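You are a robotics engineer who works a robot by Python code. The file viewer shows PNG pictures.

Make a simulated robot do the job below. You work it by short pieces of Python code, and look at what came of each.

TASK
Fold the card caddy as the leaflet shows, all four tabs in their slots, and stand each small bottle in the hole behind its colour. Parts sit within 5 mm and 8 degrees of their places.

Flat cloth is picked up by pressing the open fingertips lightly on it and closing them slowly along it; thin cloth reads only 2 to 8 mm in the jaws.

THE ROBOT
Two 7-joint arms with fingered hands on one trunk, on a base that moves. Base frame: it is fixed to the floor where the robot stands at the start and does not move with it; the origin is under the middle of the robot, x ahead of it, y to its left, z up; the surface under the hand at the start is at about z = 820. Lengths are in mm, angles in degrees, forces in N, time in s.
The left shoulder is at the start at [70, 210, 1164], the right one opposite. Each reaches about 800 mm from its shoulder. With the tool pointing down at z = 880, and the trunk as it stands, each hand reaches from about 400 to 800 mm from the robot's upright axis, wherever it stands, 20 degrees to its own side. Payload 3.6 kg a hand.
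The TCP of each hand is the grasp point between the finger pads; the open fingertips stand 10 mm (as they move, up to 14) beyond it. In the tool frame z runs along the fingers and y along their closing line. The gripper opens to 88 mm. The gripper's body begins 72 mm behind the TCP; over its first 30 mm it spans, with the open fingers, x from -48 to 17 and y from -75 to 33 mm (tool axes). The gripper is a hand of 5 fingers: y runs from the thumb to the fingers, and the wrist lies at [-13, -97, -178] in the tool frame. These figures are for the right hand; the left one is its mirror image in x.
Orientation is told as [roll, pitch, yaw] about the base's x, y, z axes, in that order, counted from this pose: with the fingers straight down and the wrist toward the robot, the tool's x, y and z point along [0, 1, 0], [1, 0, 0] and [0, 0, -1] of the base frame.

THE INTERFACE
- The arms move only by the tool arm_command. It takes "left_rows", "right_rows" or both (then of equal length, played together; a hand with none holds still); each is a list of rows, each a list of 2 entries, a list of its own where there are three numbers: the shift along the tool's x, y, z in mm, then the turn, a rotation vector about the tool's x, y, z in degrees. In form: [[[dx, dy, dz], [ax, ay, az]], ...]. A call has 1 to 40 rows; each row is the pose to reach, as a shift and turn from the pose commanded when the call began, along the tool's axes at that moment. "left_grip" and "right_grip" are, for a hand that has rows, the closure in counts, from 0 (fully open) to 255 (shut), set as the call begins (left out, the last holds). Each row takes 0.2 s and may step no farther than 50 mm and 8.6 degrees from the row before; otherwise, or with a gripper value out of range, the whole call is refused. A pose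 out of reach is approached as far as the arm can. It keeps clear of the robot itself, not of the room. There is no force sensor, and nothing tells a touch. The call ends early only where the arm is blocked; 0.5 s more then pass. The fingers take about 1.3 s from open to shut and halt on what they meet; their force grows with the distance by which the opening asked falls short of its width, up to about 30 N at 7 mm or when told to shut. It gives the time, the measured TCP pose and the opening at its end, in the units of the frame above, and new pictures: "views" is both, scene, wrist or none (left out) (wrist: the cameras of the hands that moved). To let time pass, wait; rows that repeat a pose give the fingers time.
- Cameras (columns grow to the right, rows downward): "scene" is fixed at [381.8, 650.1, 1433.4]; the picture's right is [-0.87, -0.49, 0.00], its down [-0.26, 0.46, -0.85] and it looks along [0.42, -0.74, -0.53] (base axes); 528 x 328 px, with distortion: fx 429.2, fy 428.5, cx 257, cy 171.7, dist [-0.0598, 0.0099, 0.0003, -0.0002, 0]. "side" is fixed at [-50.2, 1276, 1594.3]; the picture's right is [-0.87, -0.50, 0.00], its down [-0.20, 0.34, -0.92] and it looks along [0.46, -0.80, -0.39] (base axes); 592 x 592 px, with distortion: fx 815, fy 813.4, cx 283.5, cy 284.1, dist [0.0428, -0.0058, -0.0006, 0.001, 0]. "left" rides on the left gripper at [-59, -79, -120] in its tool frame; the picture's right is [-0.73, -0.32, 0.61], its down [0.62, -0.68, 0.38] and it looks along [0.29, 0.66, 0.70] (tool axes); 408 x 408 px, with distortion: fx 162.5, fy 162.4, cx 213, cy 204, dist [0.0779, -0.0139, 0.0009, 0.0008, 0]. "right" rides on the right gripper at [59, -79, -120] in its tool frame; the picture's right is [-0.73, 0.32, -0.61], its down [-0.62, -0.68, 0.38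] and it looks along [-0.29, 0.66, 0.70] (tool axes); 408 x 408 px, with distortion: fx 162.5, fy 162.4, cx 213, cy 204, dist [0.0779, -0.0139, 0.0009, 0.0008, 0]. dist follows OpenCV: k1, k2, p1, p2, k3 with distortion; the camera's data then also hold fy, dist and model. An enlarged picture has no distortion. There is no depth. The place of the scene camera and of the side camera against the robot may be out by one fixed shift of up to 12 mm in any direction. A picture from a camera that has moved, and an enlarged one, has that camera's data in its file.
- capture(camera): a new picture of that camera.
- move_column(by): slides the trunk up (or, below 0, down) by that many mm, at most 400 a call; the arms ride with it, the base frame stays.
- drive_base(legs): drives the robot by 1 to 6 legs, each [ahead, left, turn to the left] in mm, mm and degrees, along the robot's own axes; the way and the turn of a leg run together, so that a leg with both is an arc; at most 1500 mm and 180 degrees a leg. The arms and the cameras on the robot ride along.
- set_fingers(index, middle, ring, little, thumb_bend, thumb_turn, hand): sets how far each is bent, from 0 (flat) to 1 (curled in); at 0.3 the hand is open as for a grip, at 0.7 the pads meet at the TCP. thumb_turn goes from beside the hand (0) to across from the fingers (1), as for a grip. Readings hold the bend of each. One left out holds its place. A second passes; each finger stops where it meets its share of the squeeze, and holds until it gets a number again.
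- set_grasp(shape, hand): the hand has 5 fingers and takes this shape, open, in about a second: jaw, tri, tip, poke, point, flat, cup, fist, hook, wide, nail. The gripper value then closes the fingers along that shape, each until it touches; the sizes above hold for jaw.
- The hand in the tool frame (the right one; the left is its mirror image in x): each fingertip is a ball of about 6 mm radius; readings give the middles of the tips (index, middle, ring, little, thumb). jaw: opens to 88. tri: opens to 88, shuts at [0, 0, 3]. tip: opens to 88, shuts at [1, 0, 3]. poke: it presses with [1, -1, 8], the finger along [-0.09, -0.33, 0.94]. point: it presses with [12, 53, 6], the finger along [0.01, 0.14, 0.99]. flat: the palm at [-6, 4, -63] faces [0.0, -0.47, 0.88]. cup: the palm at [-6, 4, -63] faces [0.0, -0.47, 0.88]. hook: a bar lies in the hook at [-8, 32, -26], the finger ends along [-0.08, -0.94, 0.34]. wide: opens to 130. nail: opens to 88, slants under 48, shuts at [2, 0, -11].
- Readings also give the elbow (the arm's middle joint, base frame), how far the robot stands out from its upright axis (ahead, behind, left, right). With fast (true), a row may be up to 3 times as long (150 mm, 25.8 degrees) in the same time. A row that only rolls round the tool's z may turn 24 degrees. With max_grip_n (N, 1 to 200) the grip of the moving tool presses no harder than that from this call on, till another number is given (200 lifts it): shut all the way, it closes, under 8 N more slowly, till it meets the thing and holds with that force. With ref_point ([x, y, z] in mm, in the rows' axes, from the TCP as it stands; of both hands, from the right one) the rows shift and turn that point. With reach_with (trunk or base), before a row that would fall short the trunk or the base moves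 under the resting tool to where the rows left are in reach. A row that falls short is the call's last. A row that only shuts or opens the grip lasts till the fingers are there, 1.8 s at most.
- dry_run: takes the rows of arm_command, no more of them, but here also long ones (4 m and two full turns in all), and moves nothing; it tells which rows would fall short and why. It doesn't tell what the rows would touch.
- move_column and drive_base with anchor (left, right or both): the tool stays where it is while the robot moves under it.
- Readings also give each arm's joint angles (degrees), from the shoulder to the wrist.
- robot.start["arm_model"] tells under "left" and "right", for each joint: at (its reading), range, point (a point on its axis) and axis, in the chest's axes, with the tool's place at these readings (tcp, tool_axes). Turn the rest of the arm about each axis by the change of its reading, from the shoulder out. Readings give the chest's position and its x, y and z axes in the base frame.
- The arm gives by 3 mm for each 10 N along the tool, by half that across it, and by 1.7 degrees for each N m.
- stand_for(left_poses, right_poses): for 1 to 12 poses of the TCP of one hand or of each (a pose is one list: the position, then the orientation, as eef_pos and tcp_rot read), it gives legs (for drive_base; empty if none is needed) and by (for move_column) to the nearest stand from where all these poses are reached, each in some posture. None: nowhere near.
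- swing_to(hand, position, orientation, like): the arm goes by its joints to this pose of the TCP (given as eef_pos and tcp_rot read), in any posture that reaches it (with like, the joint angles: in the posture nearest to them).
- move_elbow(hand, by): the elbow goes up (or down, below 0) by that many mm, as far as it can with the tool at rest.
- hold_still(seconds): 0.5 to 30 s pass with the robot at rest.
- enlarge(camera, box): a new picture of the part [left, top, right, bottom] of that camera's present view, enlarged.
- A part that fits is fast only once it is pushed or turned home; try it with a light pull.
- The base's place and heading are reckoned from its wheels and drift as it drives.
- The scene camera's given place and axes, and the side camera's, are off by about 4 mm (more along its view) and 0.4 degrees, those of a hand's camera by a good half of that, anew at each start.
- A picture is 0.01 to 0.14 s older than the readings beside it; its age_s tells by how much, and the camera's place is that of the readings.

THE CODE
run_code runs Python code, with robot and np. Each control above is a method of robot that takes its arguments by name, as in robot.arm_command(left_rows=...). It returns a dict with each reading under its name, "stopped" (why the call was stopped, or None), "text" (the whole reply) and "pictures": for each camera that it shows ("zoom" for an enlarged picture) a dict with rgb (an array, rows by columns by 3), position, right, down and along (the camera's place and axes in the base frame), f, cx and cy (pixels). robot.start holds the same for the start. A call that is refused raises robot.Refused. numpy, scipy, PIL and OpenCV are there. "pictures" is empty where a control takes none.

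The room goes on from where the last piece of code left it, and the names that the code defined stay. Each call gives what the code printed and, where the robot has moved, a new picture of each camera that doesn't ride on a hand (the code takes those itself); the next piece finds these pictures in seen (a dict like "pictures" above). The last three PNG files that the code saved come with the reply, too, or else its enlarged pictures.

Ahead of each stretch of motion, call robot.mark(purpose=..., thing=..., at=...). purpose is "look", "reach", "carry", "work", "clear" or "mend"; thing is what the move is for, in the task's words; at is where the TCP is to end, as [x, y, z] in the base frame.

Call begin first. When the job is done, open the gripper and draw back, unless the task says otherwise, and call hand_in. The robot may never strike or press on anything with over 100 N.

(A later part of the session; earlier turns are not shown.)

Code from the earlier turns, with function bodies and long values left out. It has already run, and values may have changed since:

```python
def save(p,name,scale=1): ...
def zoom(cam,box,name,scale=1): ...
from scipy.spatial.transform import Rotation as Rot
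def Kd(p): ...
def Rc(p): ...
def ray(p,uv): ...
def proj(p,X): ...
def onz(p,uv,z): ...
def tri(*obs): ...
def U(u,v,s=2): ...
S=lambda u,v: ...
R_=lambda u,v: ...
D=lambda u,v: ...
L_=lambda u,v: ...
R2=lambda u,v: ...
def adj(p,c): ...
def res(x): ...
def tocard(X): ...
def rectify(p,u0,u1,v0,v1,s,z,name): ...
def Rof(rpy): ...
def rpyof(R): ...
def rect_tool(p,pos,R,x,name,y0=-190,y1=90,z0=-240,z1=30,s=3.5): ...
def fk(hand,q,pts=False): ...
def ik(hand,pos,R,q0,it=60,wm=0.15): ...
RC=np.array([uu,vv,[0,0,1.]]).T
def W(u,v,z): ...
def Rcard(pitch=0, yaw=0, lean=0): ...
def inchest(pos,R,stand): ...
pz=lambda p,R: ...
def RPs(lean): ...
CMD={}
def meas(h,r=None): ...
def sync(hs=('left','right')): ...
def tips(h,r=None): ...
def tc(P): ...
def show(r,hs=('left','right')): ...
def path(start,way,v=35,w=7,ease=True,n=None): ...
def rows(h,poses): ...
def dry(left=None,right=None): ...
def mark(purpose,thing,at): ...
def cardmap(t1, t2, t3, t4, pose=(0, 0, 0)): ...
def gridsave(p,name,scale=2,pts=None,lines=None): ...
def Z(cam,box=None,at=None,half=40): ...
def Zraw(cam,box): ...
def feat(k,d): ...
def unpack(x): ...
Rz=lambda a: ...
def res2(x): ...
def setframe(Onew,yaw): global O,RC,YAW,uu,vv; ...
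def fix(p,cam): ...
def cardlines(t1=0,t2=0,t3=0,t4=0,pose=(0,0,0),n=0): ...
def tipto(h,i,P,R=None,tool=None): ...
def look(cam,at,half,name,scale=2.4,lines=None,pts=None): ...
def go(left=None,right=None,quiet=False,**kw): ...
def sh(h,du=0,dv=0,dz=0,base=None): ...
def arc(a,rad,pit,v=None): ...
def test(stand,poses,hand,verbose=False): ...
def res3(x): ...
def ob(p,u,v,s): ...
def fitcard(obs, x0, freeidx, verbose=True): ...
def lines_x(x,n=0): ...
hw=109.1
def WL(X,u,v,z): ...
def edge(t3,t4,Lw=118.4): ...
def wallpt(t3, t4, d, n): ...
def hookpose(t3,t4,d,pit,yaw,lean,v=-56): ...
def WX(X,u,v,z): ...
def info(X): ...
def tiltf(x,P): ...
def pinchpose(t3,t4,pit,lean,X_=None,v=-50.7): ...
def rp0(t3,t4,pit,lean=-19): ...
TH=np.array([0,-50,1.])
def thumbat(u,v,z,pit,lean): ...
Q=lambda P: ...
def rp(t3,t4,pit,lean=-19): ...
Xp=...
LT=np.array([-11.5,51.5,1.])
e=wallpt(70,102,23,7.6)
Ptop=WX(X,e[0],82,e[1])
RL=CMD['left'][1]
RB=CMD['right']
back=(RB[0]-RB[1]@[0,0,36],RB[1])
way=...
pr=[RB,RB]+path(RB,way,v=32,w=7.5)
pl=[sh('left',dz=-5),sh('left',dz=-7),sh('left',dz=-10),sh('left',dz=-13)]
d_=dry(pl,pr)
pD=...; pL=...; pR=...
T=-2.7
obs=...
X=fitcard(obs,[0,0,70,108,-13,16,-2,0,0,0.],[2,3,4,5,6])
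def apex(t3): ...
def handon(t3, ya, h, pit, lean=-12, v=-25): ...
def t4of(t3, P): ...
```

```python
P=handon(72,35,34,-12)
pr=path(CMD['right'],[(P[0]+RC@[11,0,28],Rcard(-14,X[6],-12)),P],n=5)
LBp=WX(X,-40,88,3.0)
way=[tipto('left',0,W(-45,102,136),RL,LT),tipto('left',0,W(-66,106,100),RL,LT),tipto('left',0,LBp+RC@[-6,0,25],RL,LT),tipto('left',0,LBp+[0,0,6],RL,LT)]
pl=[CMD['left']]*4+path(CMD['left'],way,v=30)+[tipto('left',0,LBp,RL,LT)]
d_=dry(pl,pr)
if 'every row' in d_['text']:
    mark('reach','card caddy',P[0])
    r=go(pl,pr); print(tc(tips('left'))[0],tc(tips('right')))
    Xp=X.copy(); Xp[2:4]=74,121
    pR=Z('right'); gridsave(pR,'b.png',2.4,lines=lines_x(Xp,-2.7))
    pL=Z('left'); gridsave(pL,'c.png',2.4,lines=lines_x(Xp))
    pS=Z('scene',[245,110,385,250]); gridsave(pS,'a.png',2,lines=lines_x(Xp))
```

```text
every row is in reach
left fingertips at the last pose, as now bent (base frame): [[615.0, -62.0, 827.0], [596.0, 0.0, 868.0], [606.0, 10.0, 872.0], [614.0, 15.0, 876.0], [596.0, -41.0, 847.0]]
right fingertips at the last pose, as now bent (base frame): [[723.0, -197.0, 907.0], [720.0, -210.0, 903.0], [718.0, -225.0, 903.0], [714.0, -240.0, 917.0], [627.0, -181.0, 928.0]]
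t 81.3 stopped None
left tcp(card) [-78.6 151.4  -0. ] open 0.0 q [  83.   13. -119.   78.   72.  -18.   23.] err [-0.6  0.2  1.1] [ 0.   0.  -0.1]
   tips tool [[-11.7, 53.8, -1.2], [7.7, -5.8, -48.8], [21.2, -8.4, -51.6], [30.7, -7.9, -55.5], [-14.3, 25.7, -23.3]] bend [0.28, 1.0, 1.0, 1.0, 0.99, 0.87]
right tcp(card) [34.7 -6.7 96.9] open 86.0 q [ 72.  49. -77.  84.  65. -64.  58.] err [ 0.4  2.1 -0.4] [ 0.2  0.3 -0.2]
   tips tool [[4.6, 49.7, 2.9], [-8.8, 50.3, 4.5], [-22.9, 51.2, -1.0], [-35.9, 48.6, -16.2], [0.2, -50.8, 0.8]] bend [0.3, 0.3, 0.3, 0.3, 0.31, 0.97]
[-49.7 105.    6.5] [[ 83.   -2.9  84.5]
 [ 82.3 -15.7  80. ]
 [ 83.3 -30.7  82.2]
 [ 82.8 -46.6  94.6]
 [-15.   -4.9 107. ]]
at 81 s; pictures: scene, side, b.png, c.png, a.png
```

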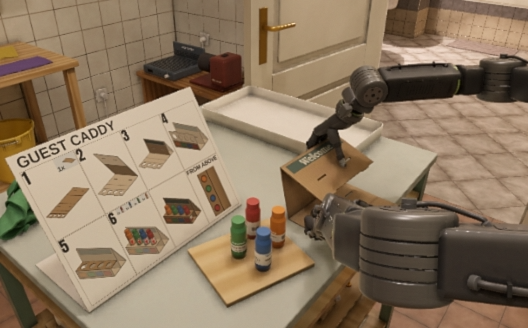

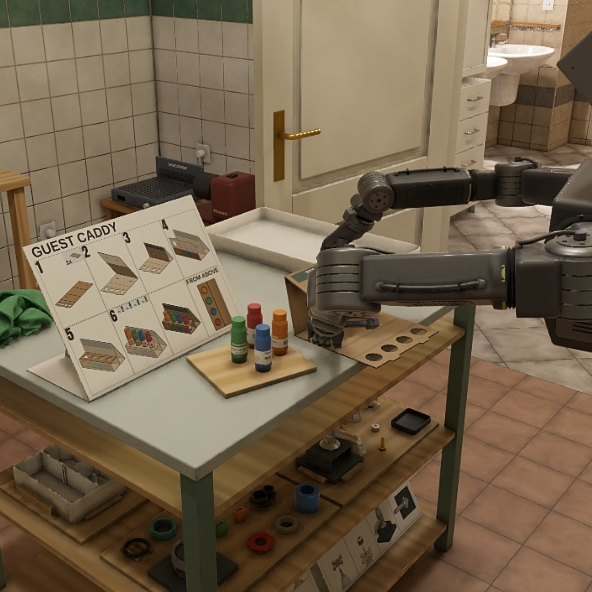

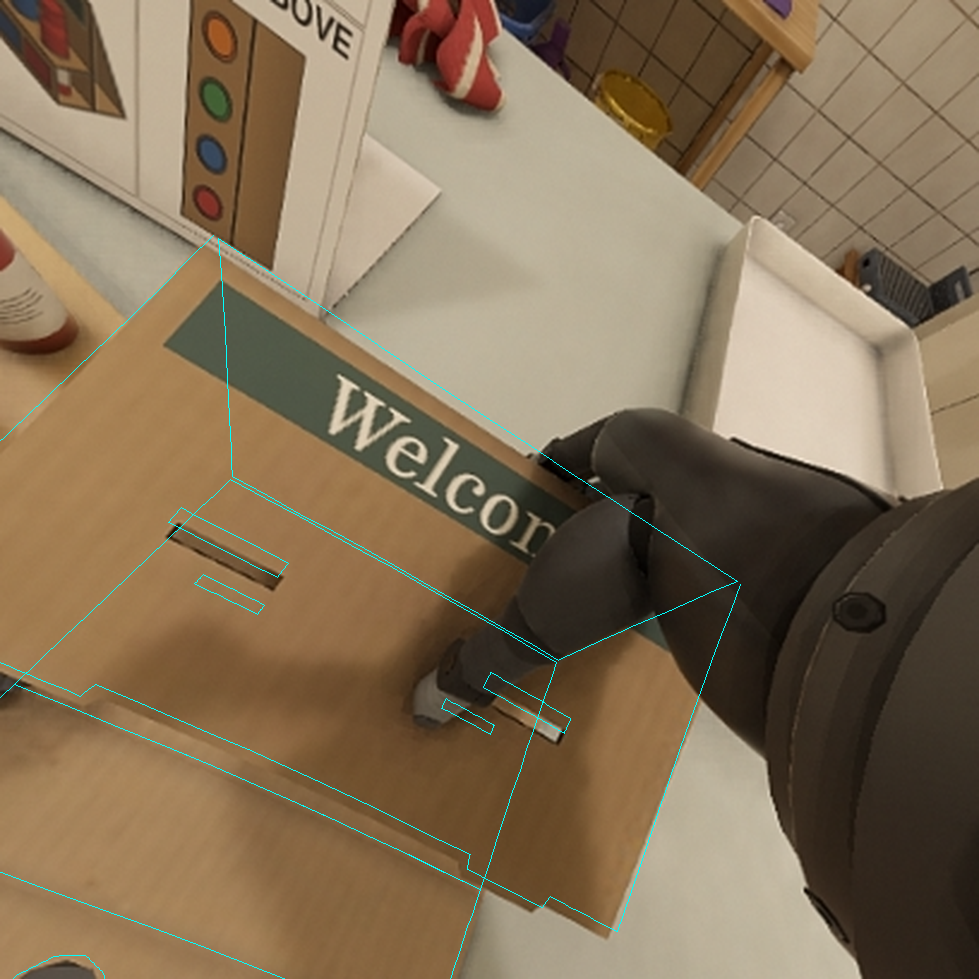

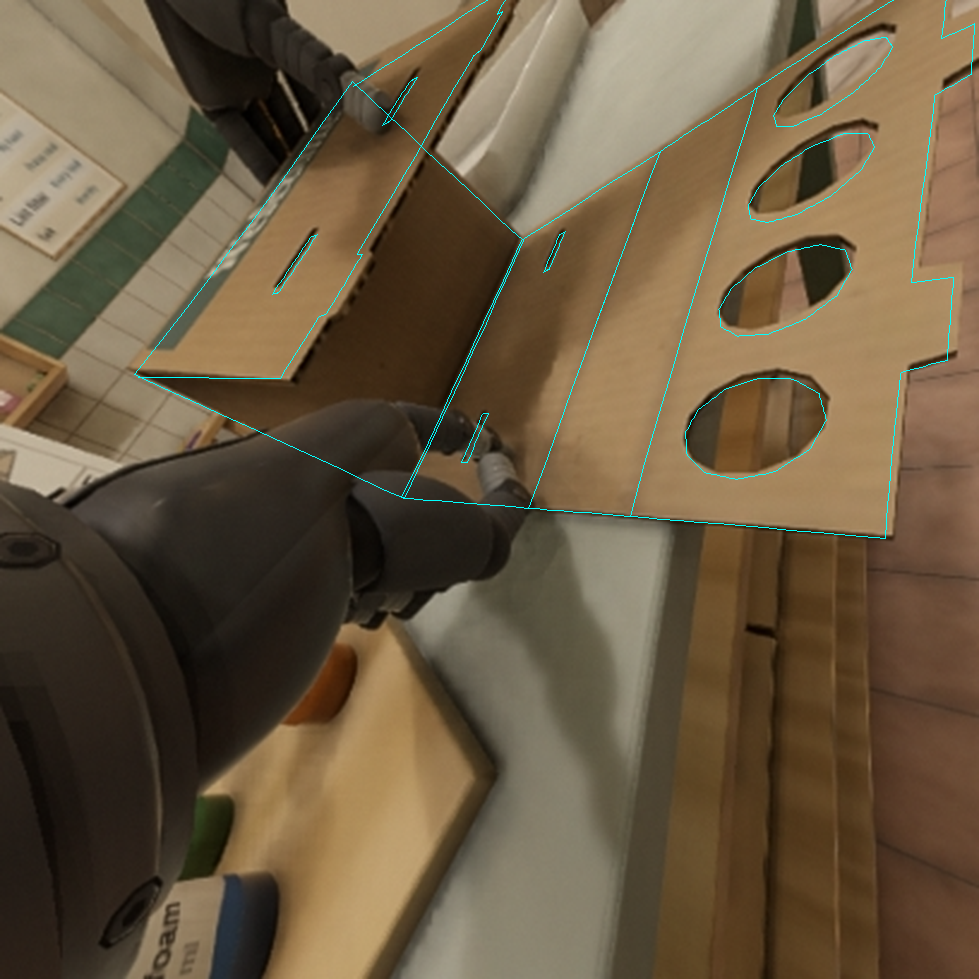

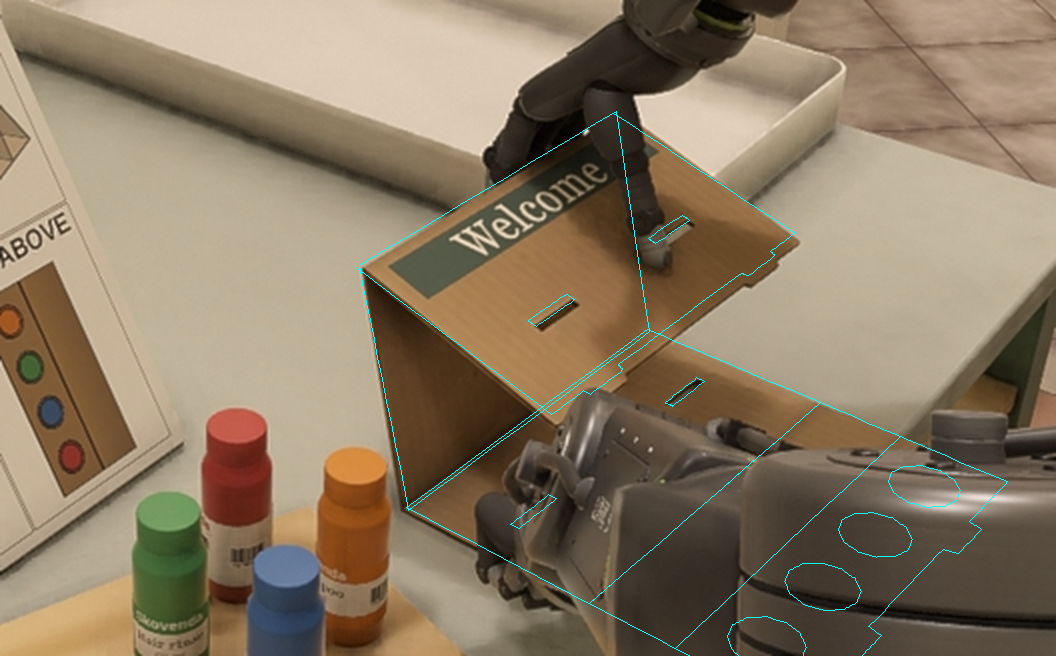

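```python
P=handon(90,2,40,-11); print(tc(P[0]),tc(CMD['right'][0]))
pr=path(CMD['right'],[P],n=6); pr+=[pr[-1]]
mark('work','card caddy',P[0])
r=go([sh('left',dz=-2.5)],pr,right_grip=186,max_grip_n=200); print(tc(tips('left'))[0],tc(tips('right')))
Xp=X.copy(); Xp[2:4]=90,152
pR=Z('right'); gridsave(pR,'b.png',2.4,lines=lines_x(Xp,-2.7))
pL=Z('left'); gridsave(pL,'c.png',2.4,lines=lines_x(Xp))
pS=Z('scene',[245,110,385,250]); gridsave(pS,'a.png',2,lines=lines_x(Xp))
```

```text
[25.6 -8.5 90.8] [34.3 -8.8 97.3]
t 83.4 stopped None
left tcp(card) [-77.4 151.8  -2.1] open 0.0 q [  83.   13. -118.   78.   72.  -17.   22.] err [0.5 0.5 1.5] [-0.4 -0.2 -0. ]
   tips tool [[-10.3, 52.4, 0.2], [7.7, -5.8, -48.8], [21.2, -8.4, -51.6], [30.7, -7.9, -55.5], [-14.3, 25.7, -23.3]] bend [0.29, 1.0, 1.0, 1.0, 0.99, 0.87]
right tcp(card) [26.6 -9.1 91.4] open 39.2 q [ 71.  50. -77.  86.  63. -63.  60.] err [ 1.1 -0.5  0.6] [-0.2  0.3  0.1]
   tips tool [[4.9, 18.1, 2.8], [-8.5, 18.9, 3.5], [-22.4, 21.2, 0.1], [-35.9, 47.1, -16.1], [1.0, -30.3, 3.3]] bend [0.6, 0.59, 0.57, 0.32, 0.46, 0.99]
[-48.4 107.3   3.3] [[ 44.2  -4.1  86.1]
 [ 44.  -17.1  82.6]
 [ 46.  -31.5  82.6]
 [ 73.5 -48.7  90.4]
 [ -3.6  -6.6  94.3]]
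at 84 s; pictures: scene, side, b.png, c.png, a.png
```

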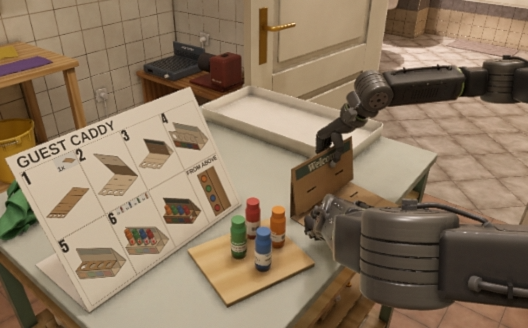

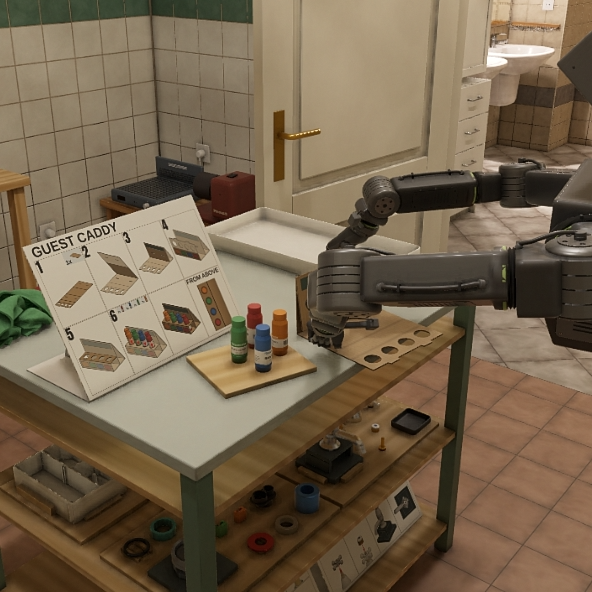

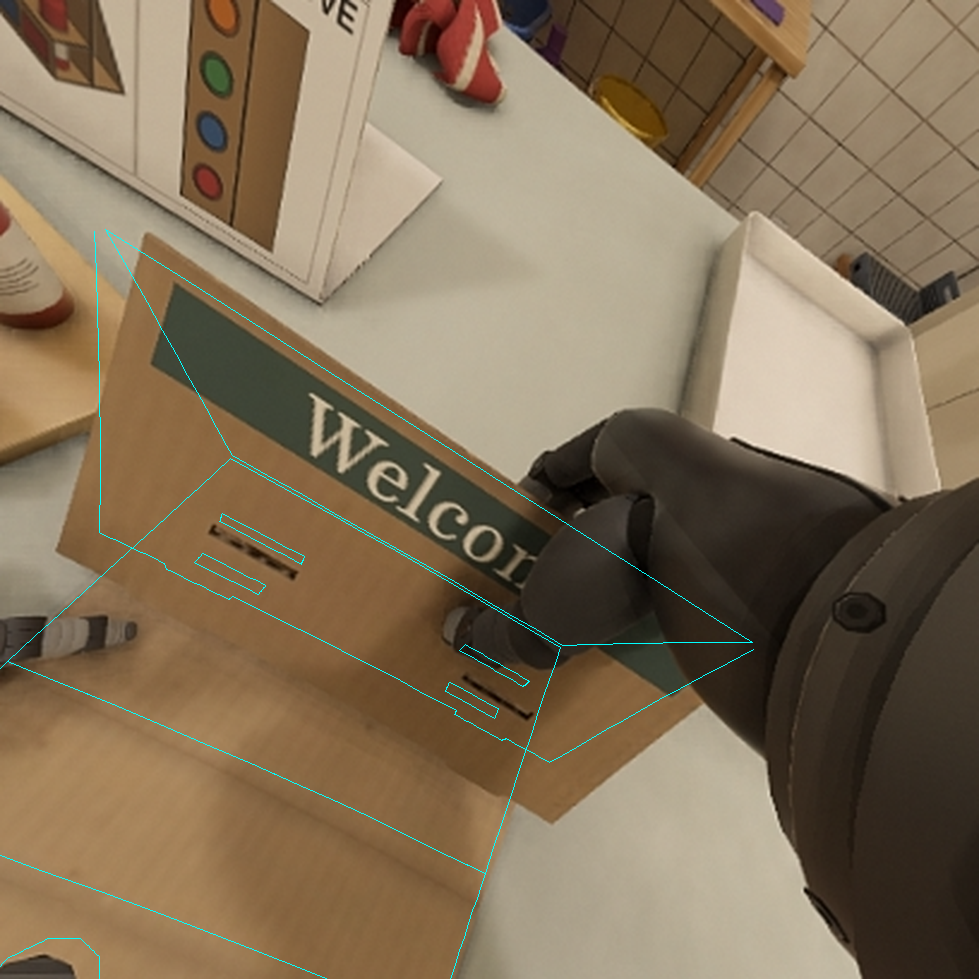

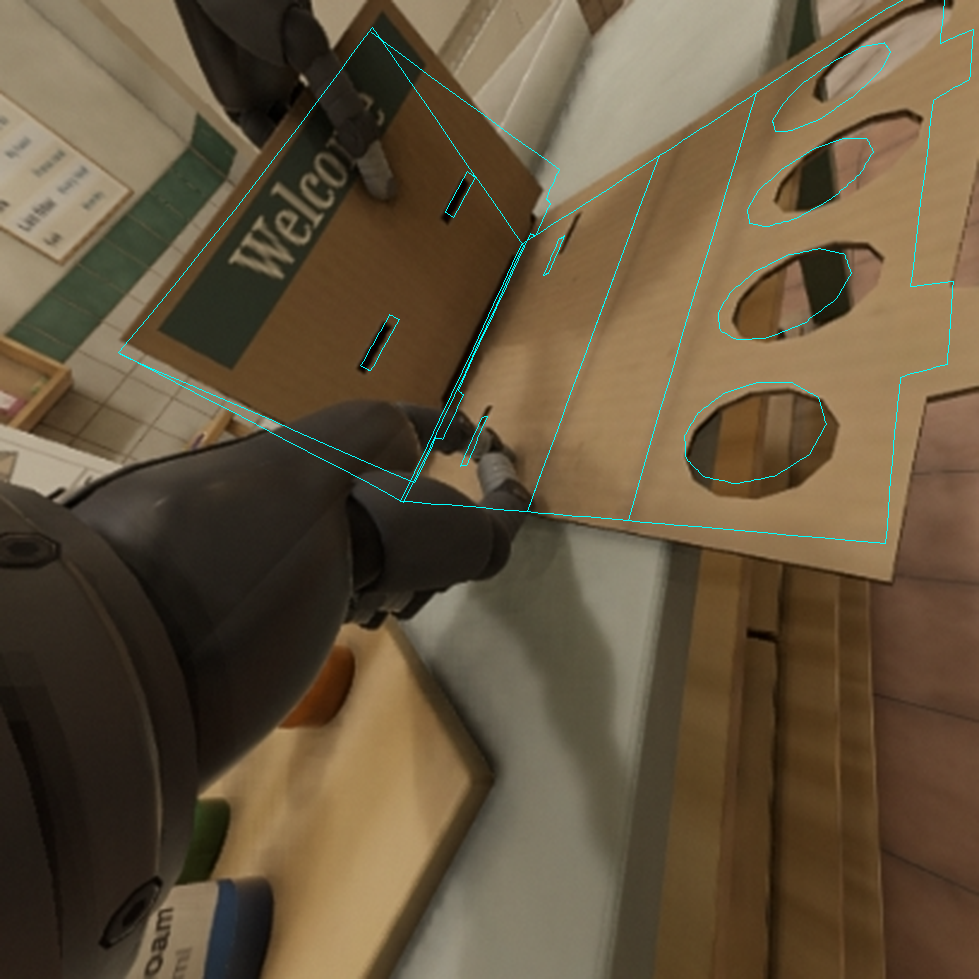

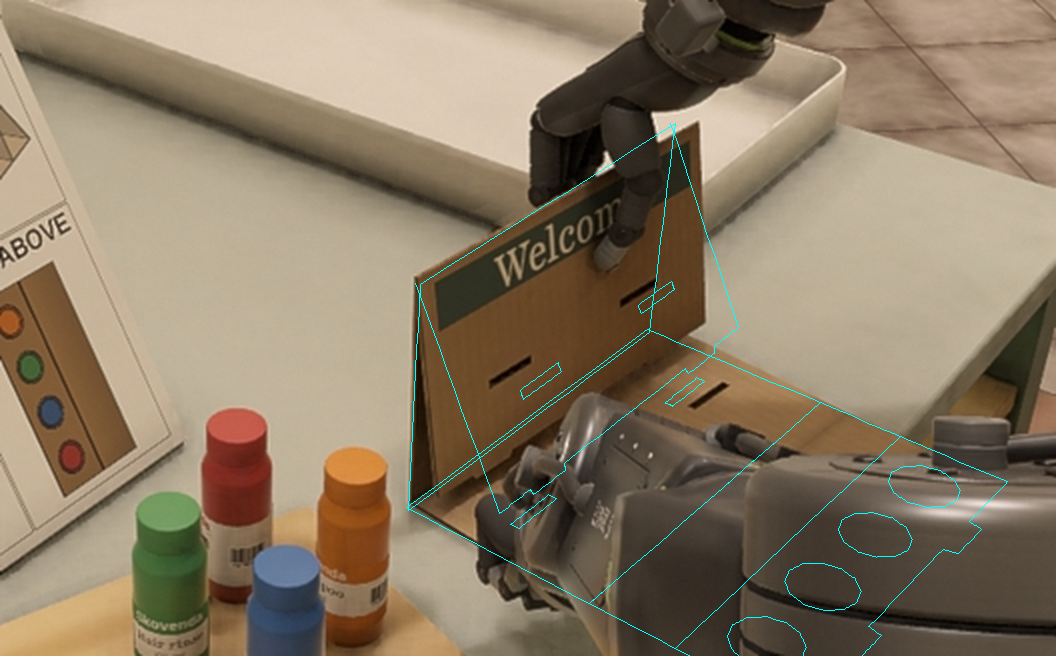

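```python
r=robot.hold_still(seconds=0.5); show(r); print(tc(tips('right')))
pR=Z('right'); save(pR,'b.png',2.4)
pL=Z('left'); save(pL,'c.png',2.4)
pS=Z('scene',[265,125,385,245]); save(pS,'a.png',2)
```

```text
t 84.7 stopped None
left tcp(card) [-77.4 151.9  -2.1] open 80.6 q [  83.   13. -118.   78.   72.  -17.   22.] err [0.5 0.6 1.5] [-0.4 -0.2 -0. ]
   tips tool [[-12.2, 52.1, 0.0], [7.7, -5.8, -48.8], [21.2, -8.4, -51.6], [30.7, -7.9, -55.5], [-14.3, 25.7, -23.3]] bend [0.3, 1.0, 1.0, 1.0, 0.99, 0.87]
right tcp(card) [26.8 -9.5 91.3] open 16.5 q [ 70.  50. -77.  87.  62. -63.  60.] err [ 1.3 -1.   0.5] [ 0.3  0.2 -0.2]
   tips tool [[4.4, 10.9, 3.6], [-9.7, 10.3, 3.7], [-23.2, 18.1, 0.2], [-36.2, 33.9, -10.1], [0.1, -20.6, 1.8]] bend [0.66, 0.66, 0.61, 0.47, 0.55, 1.0]
[[ 37.2  -4.8  86.6]
 [ 35.6 -18.5  83.7]
 [ 42.9 -32.6  82.7]
 [ 59.4 -48.   86.8]
 [  6.3  -8.5  93.6]]
at 85 s; pictures: scene, side, b.png, c.png, a.png
```

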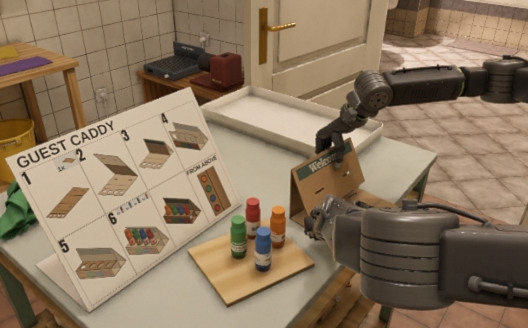

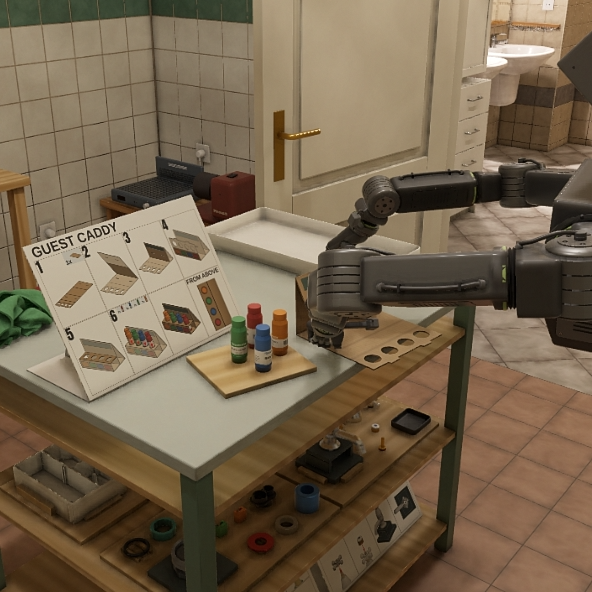

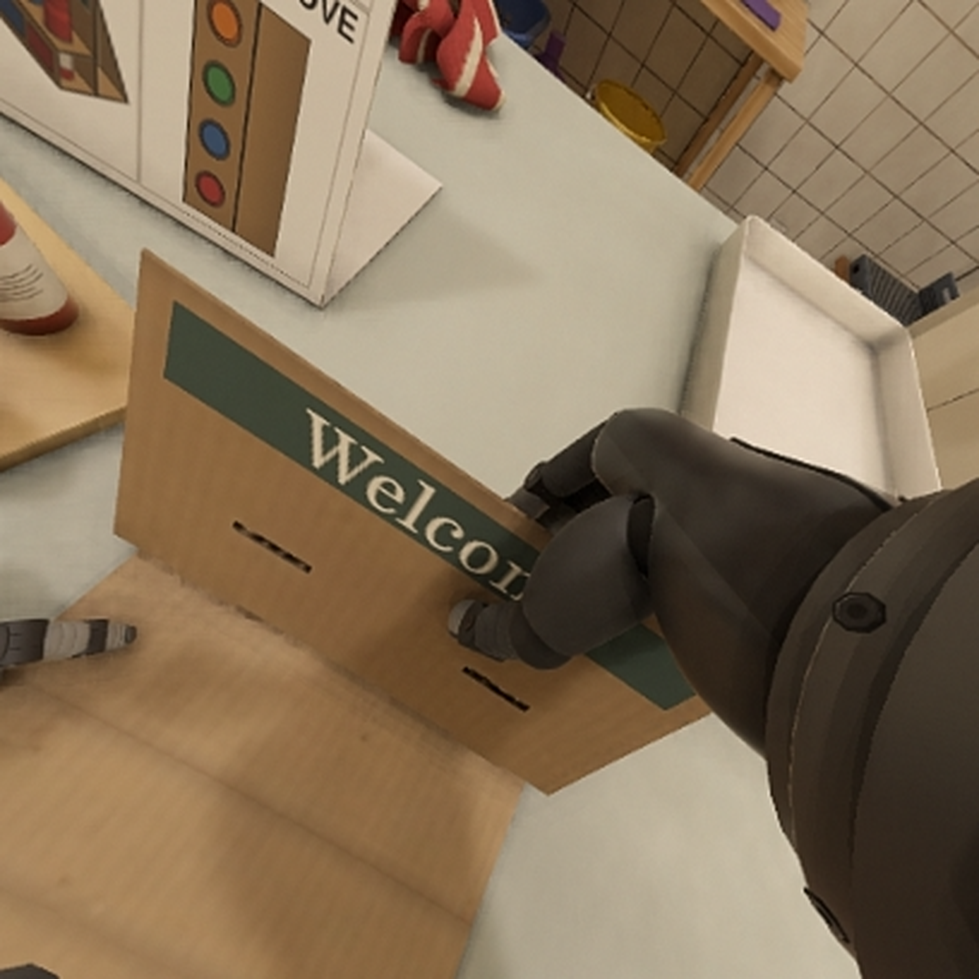

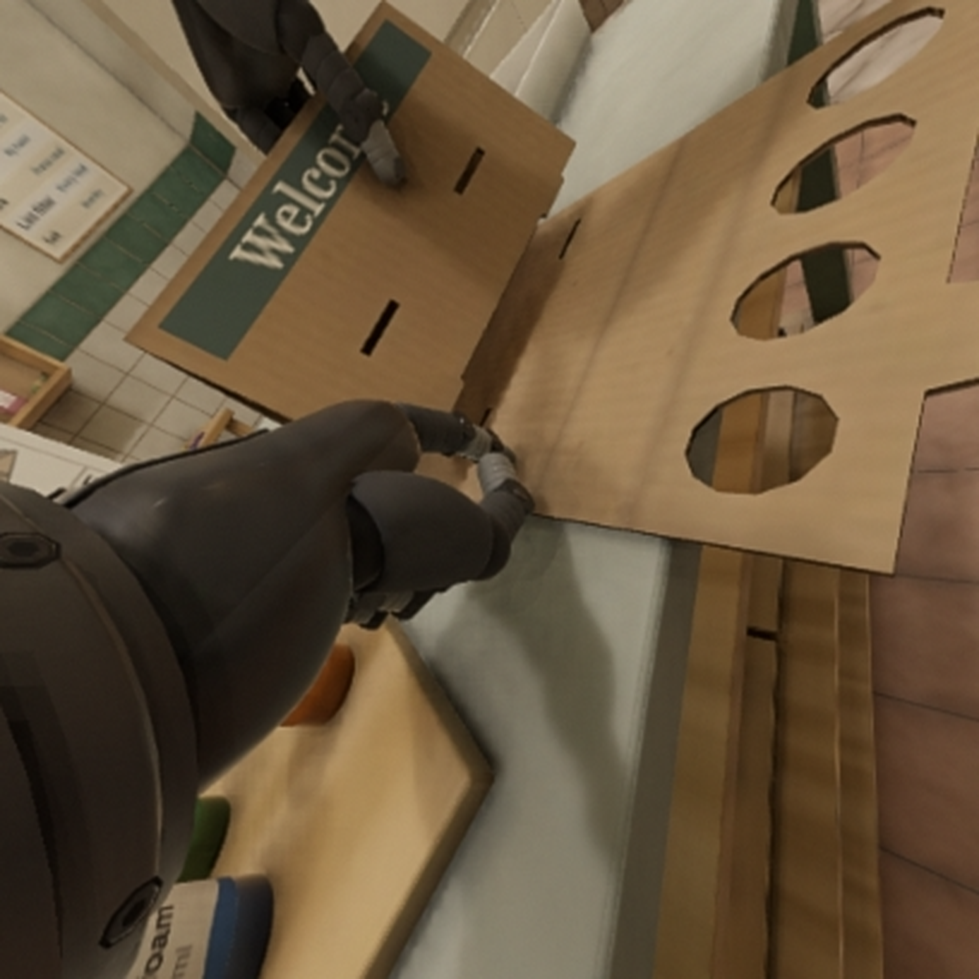

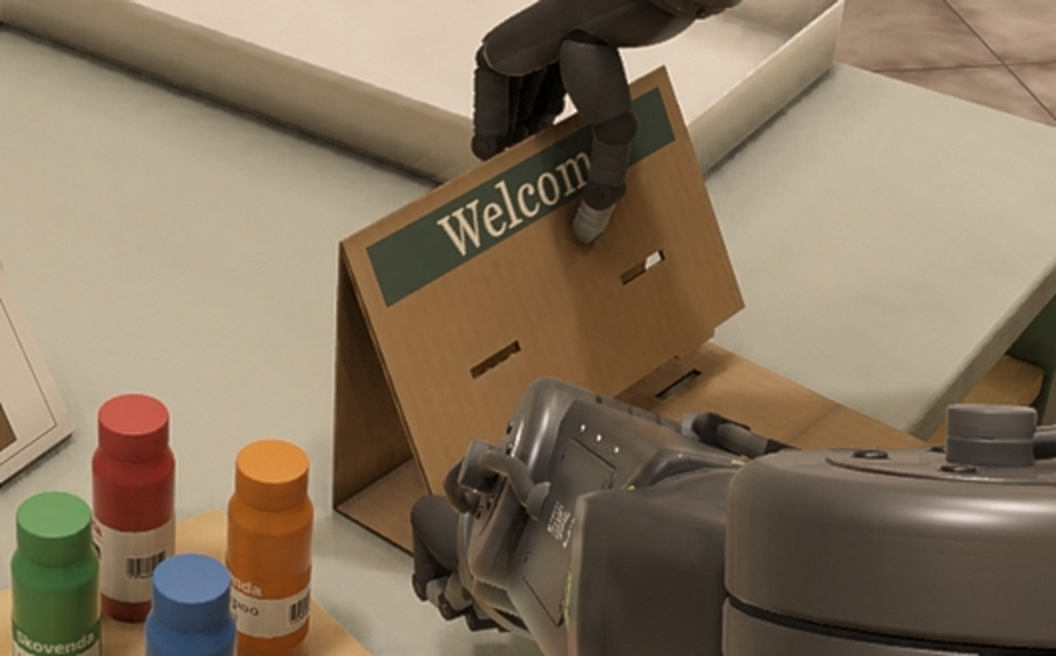

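```python
pR=Z('right'); save(pR,'b.png',2.4)
pL2=Z('left'); save(pL2,'c.png',2.4)
print(np.abs(pL2['rgb'].astype(float)-pL['rgb']).mean())
pL=pL2
pS=Z('scene',[265,125,385,245]); save(pS,'a.png',2)
```

```text
5.9945493720363965
at 85 s; pictures: b.png, c.png, a.png
```

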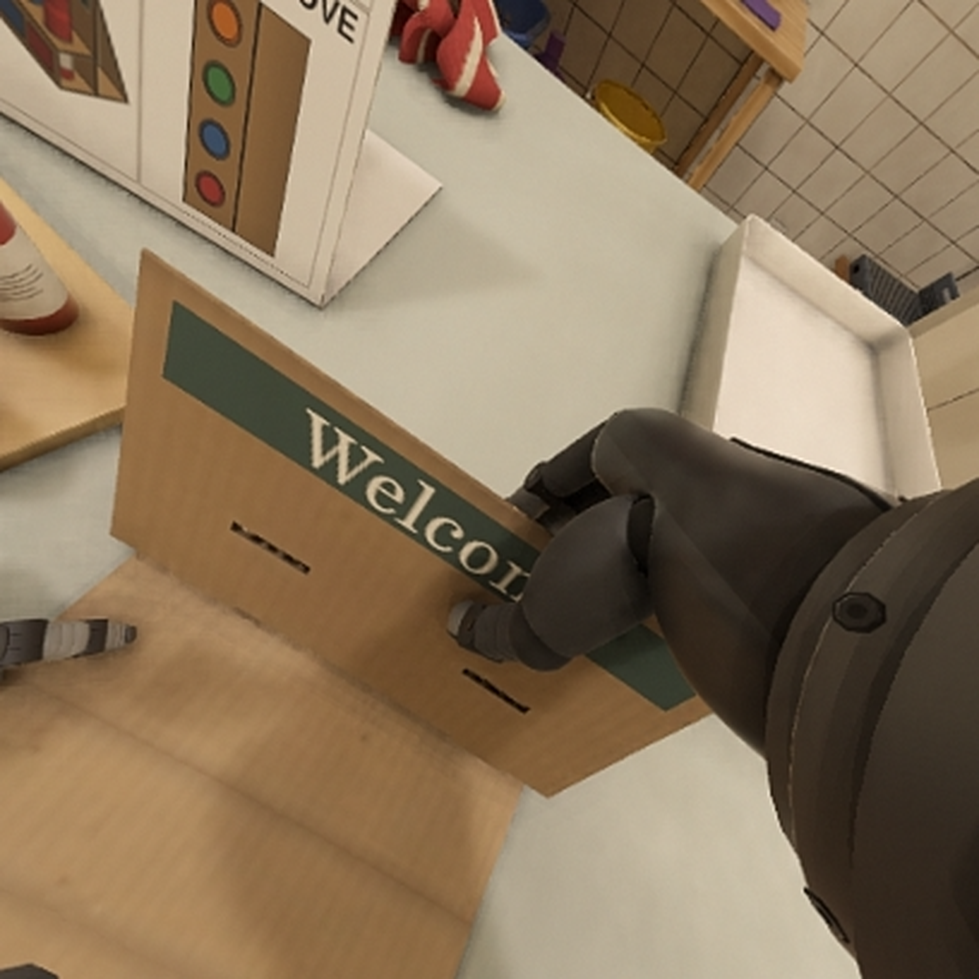

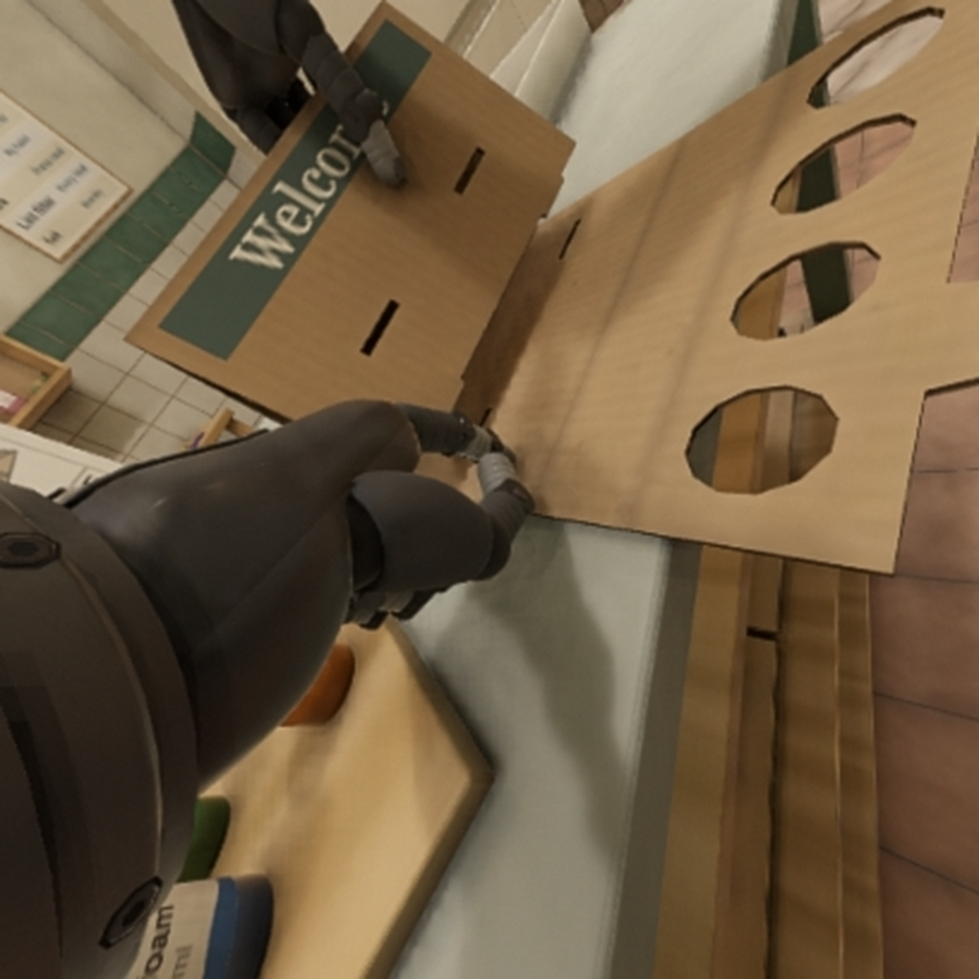

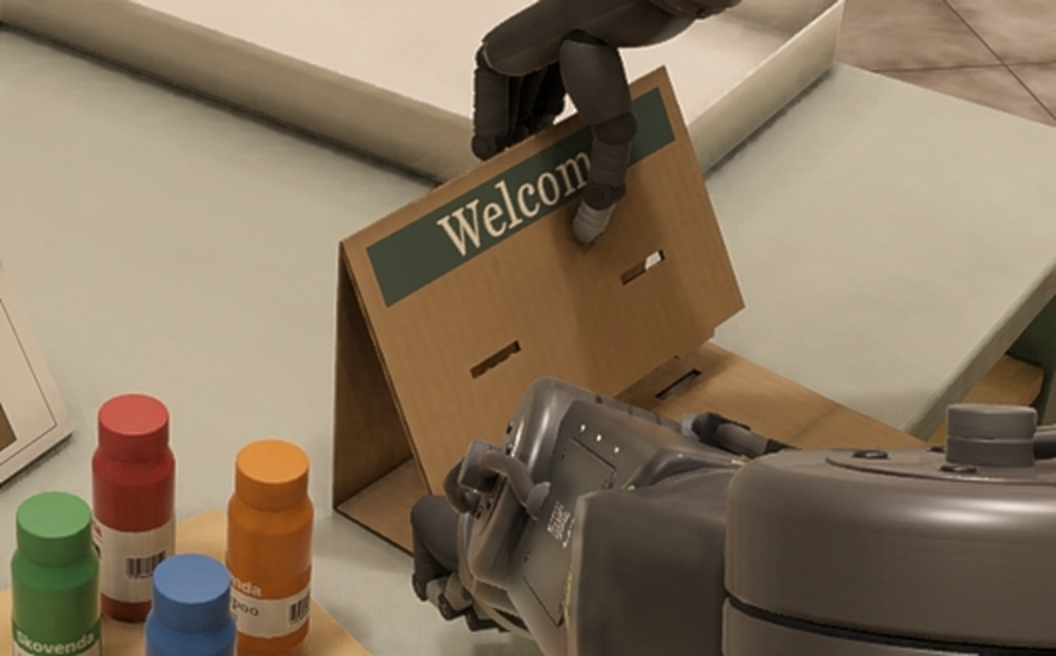

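```python
obs=[(*ob(pS,334,510,2),(48.5,hw)),(*ob(pS,745,306,2),(297.9,-hw,T)),(*ob(pS,495,360,2),(255.4,51.8,T)),(*ob(pS,643,268,2),(255.4,-51.8,T)),(*ob(pS,678,384,2),(0,-69.8)),(*ob(pS,341,243,2),(179.6,hw,T)),(*ob(pS,666,66,2),(179.6,-hw,T)),
(*ob(pR,141,250,2.4),(179.6,hw,T)),(*ob(pR,548,797,2.4),(297.9,-hw,T)),(*ob(pR,110,534,2.4),(297.9,hw,T)),(*ob(pR,270,547,2.4),(255.4,51.8,T)),(*ob(pR,496,691,2.4),(255.4,-51.8,T)),(*ob(pR,474,922,2.4),(-59,-hw)),
(*ob(pL,570,239,2.4),(0,-69.8)),(*ob(pL,380,327,2.4),(255.4,51.8,T)),(*ob(pL,470,171,2.4),(255.4,-51.8,T)),(*ob(pL,575,141,2.4),(297.9,-hw,T)),(*ob(pL,125,340,2.4),(179.6,hw,T)),(*ob(pL,892,572,2.4),(-162.9,hw)),(*ob(pL,925,390,2.4),(-162.9,66)),(*ob(pL,489,408,2.4),(0,53.9))]
X=fitcard(obs,[0,0,92,156,-18,17,-4,0,0,0.],[1,2,3,4,5,6,7,8,9]); info(X)
X=fitcard(obs,[0,0,92,156,-18,17,-4,0,0,0.],[1,2,3,4,5,6]); info(X)
def tabinfo(X):
    f=cardmap(*X[:4]); t=f(301.3,0,-1.35); print('tab tip (local u,z)',t[[0,2]],'radius about c3',np.hypot(t[0]-48.5,t[2]+1.35))
tabinfo(X)
```

```text
t1,t2,t3,t4,u,v,yaw,tilt,dz [  0.    0.7  88.  152.6 -21.6  16.1  -4.8  -0.9   1.8   0. ] res mm [4.  2.4 2.5 1.9 2.4 2.3 0.8 0.9 0.4 1.  0.7 1.  0.9 3.3 2.7 3.1 3.6 2.3 0.6 0.6 2.6]
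edge [-29.5 -37.3  26.1] c4 [ 27.5 -42.  129.1] c3 [ 36.  120.8  -0.8] [ 17.6 -96.7  -0.4] c2 [-71.1 129.8   0.9] [-89.5 -87.6   1.3]
left tip on base [-35.9  87.5   2.9] right tcp on wall [214.4 -21.7  13.5] tips [array([213.4, -16. ,  24.4]), array([216.2, -29.8,  25.6]), array([212.8, -43.3,  33.4]), array([222.8, -22.3,  -5.3])]
t1,t2,t3,t4,u,v,yaw,tilt,dz [  0.    2.1  87.2 152.8 -21.7  16.   -4.8   0.    0.    0. ] res mm [4.3 2.4 2.7 2.2 2.6 3.  1.4 1.1 0.5 0.8 0.8 0.9 0.3 3.4 2.2 2.6 3.5 2.  0.5 0.5 2.6]
edge [-29.4 -37.5  26.3] c4 [ 27.1 -42.3 129.6] c3 [ 35.8 120.7   0. ] [ 17.4 -96.8   0. ] c2 [-71.3 129.7   0. ] [-89.7 -87.7   0. ]
left tip on base [-35.8  87.5   3.5] right tcp on wall [214.8 -21.4  14. ] tips [array([213.9, -15.8,  24.9]), array([216.6, -29.6,  26. ]), array([213.2, -43.1,  33.9]), array([223.1, -22.1,  -4.9])]
tab tip (local u,z) [-6.1 24. ] radius about c3 60.17015932743226
at 85 s; pictures: none, as the robot has not moved
```

```python
def swing3(base,X,da,sink=0,t3=None):
    c=WX(X,48.5,0,-1.35); ax=RC@Rz(X[6])@np.array([0,-1.,0]); Rr=Rot.from_rotvec(ax*np.radians(da)).as_matrix()
    t3=X[2] if t3 is None else t3; a=np.radians(t3+da); d=RC@Rz(X[6])@np.array([np.cos(a),0,np.sin(a)])
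    return (c+Rr@(base[0]-c)-sink*d,Rr@base[1])
RB=CMD['right']
pr=[swing3(RB,X,a,s) for a,s in[(1,1.5),(4,2.5),(8,3),(12,3.5),(15.5,4),(18,4.5)]]
print(tc(pr[-1][0])); d_=dry(None,pr)
mark('work','card caddy',pr[-1][0])
r=go(None,pr); print(tc(tips('left'))[0],tc(tips('right')))
Xp=X.copy(); Xp[2:4]=105,155
pR=Z('right'); save(pR,'b.png',2.4)
pL=Z('left',[150,20,300,230]); save(pL,'c.png',2.4)
pS=Z('scene',[265,125,385,245]); save(pS,'a.png',2)
```

```text
[-1.6 -6.2 82.1]
every row is in reach
right fingertips at the last pose, as now bent (base frame): [[652.0, -179.0, 902.0], [649.0, -194.0, 899.0], [653.0, -208.0, 901.0], [666.0, -226.0, 911.0], [617.0, -177.0, 899.0]]
t 87.0 stopped None
right tcp(card) [-0.6 -5.4 82.6] open 19.4 q [ 63.  57. -78. 106.  32. -58.  81.] err [1.1 0.8 0.4] [ 0.1 -0.1  0. ]
   tips tool [[4.4, 10.9, 3.6], [-9.7, 10.3, 3.7], [-22.9, 21.1, 0.2], [-36.0, 36.9, -10.2], [0.0, -24.7, 2.4]] bend [0.66, 0.66, 0.57, 0.44, 0.55, 1.0]
[-49.3 106.9   4.3] [[ 10.7  -0.7  81.2]
 [ 10.1 -14.5  78.4]
 [ 20.3 -28.4  80.6]
 [ 34.7 -43.7  90.2]
 [-24.8  -4.3  77.2]]
at 87 s; pictures: scene, side, b.png, c.png, a.png
```

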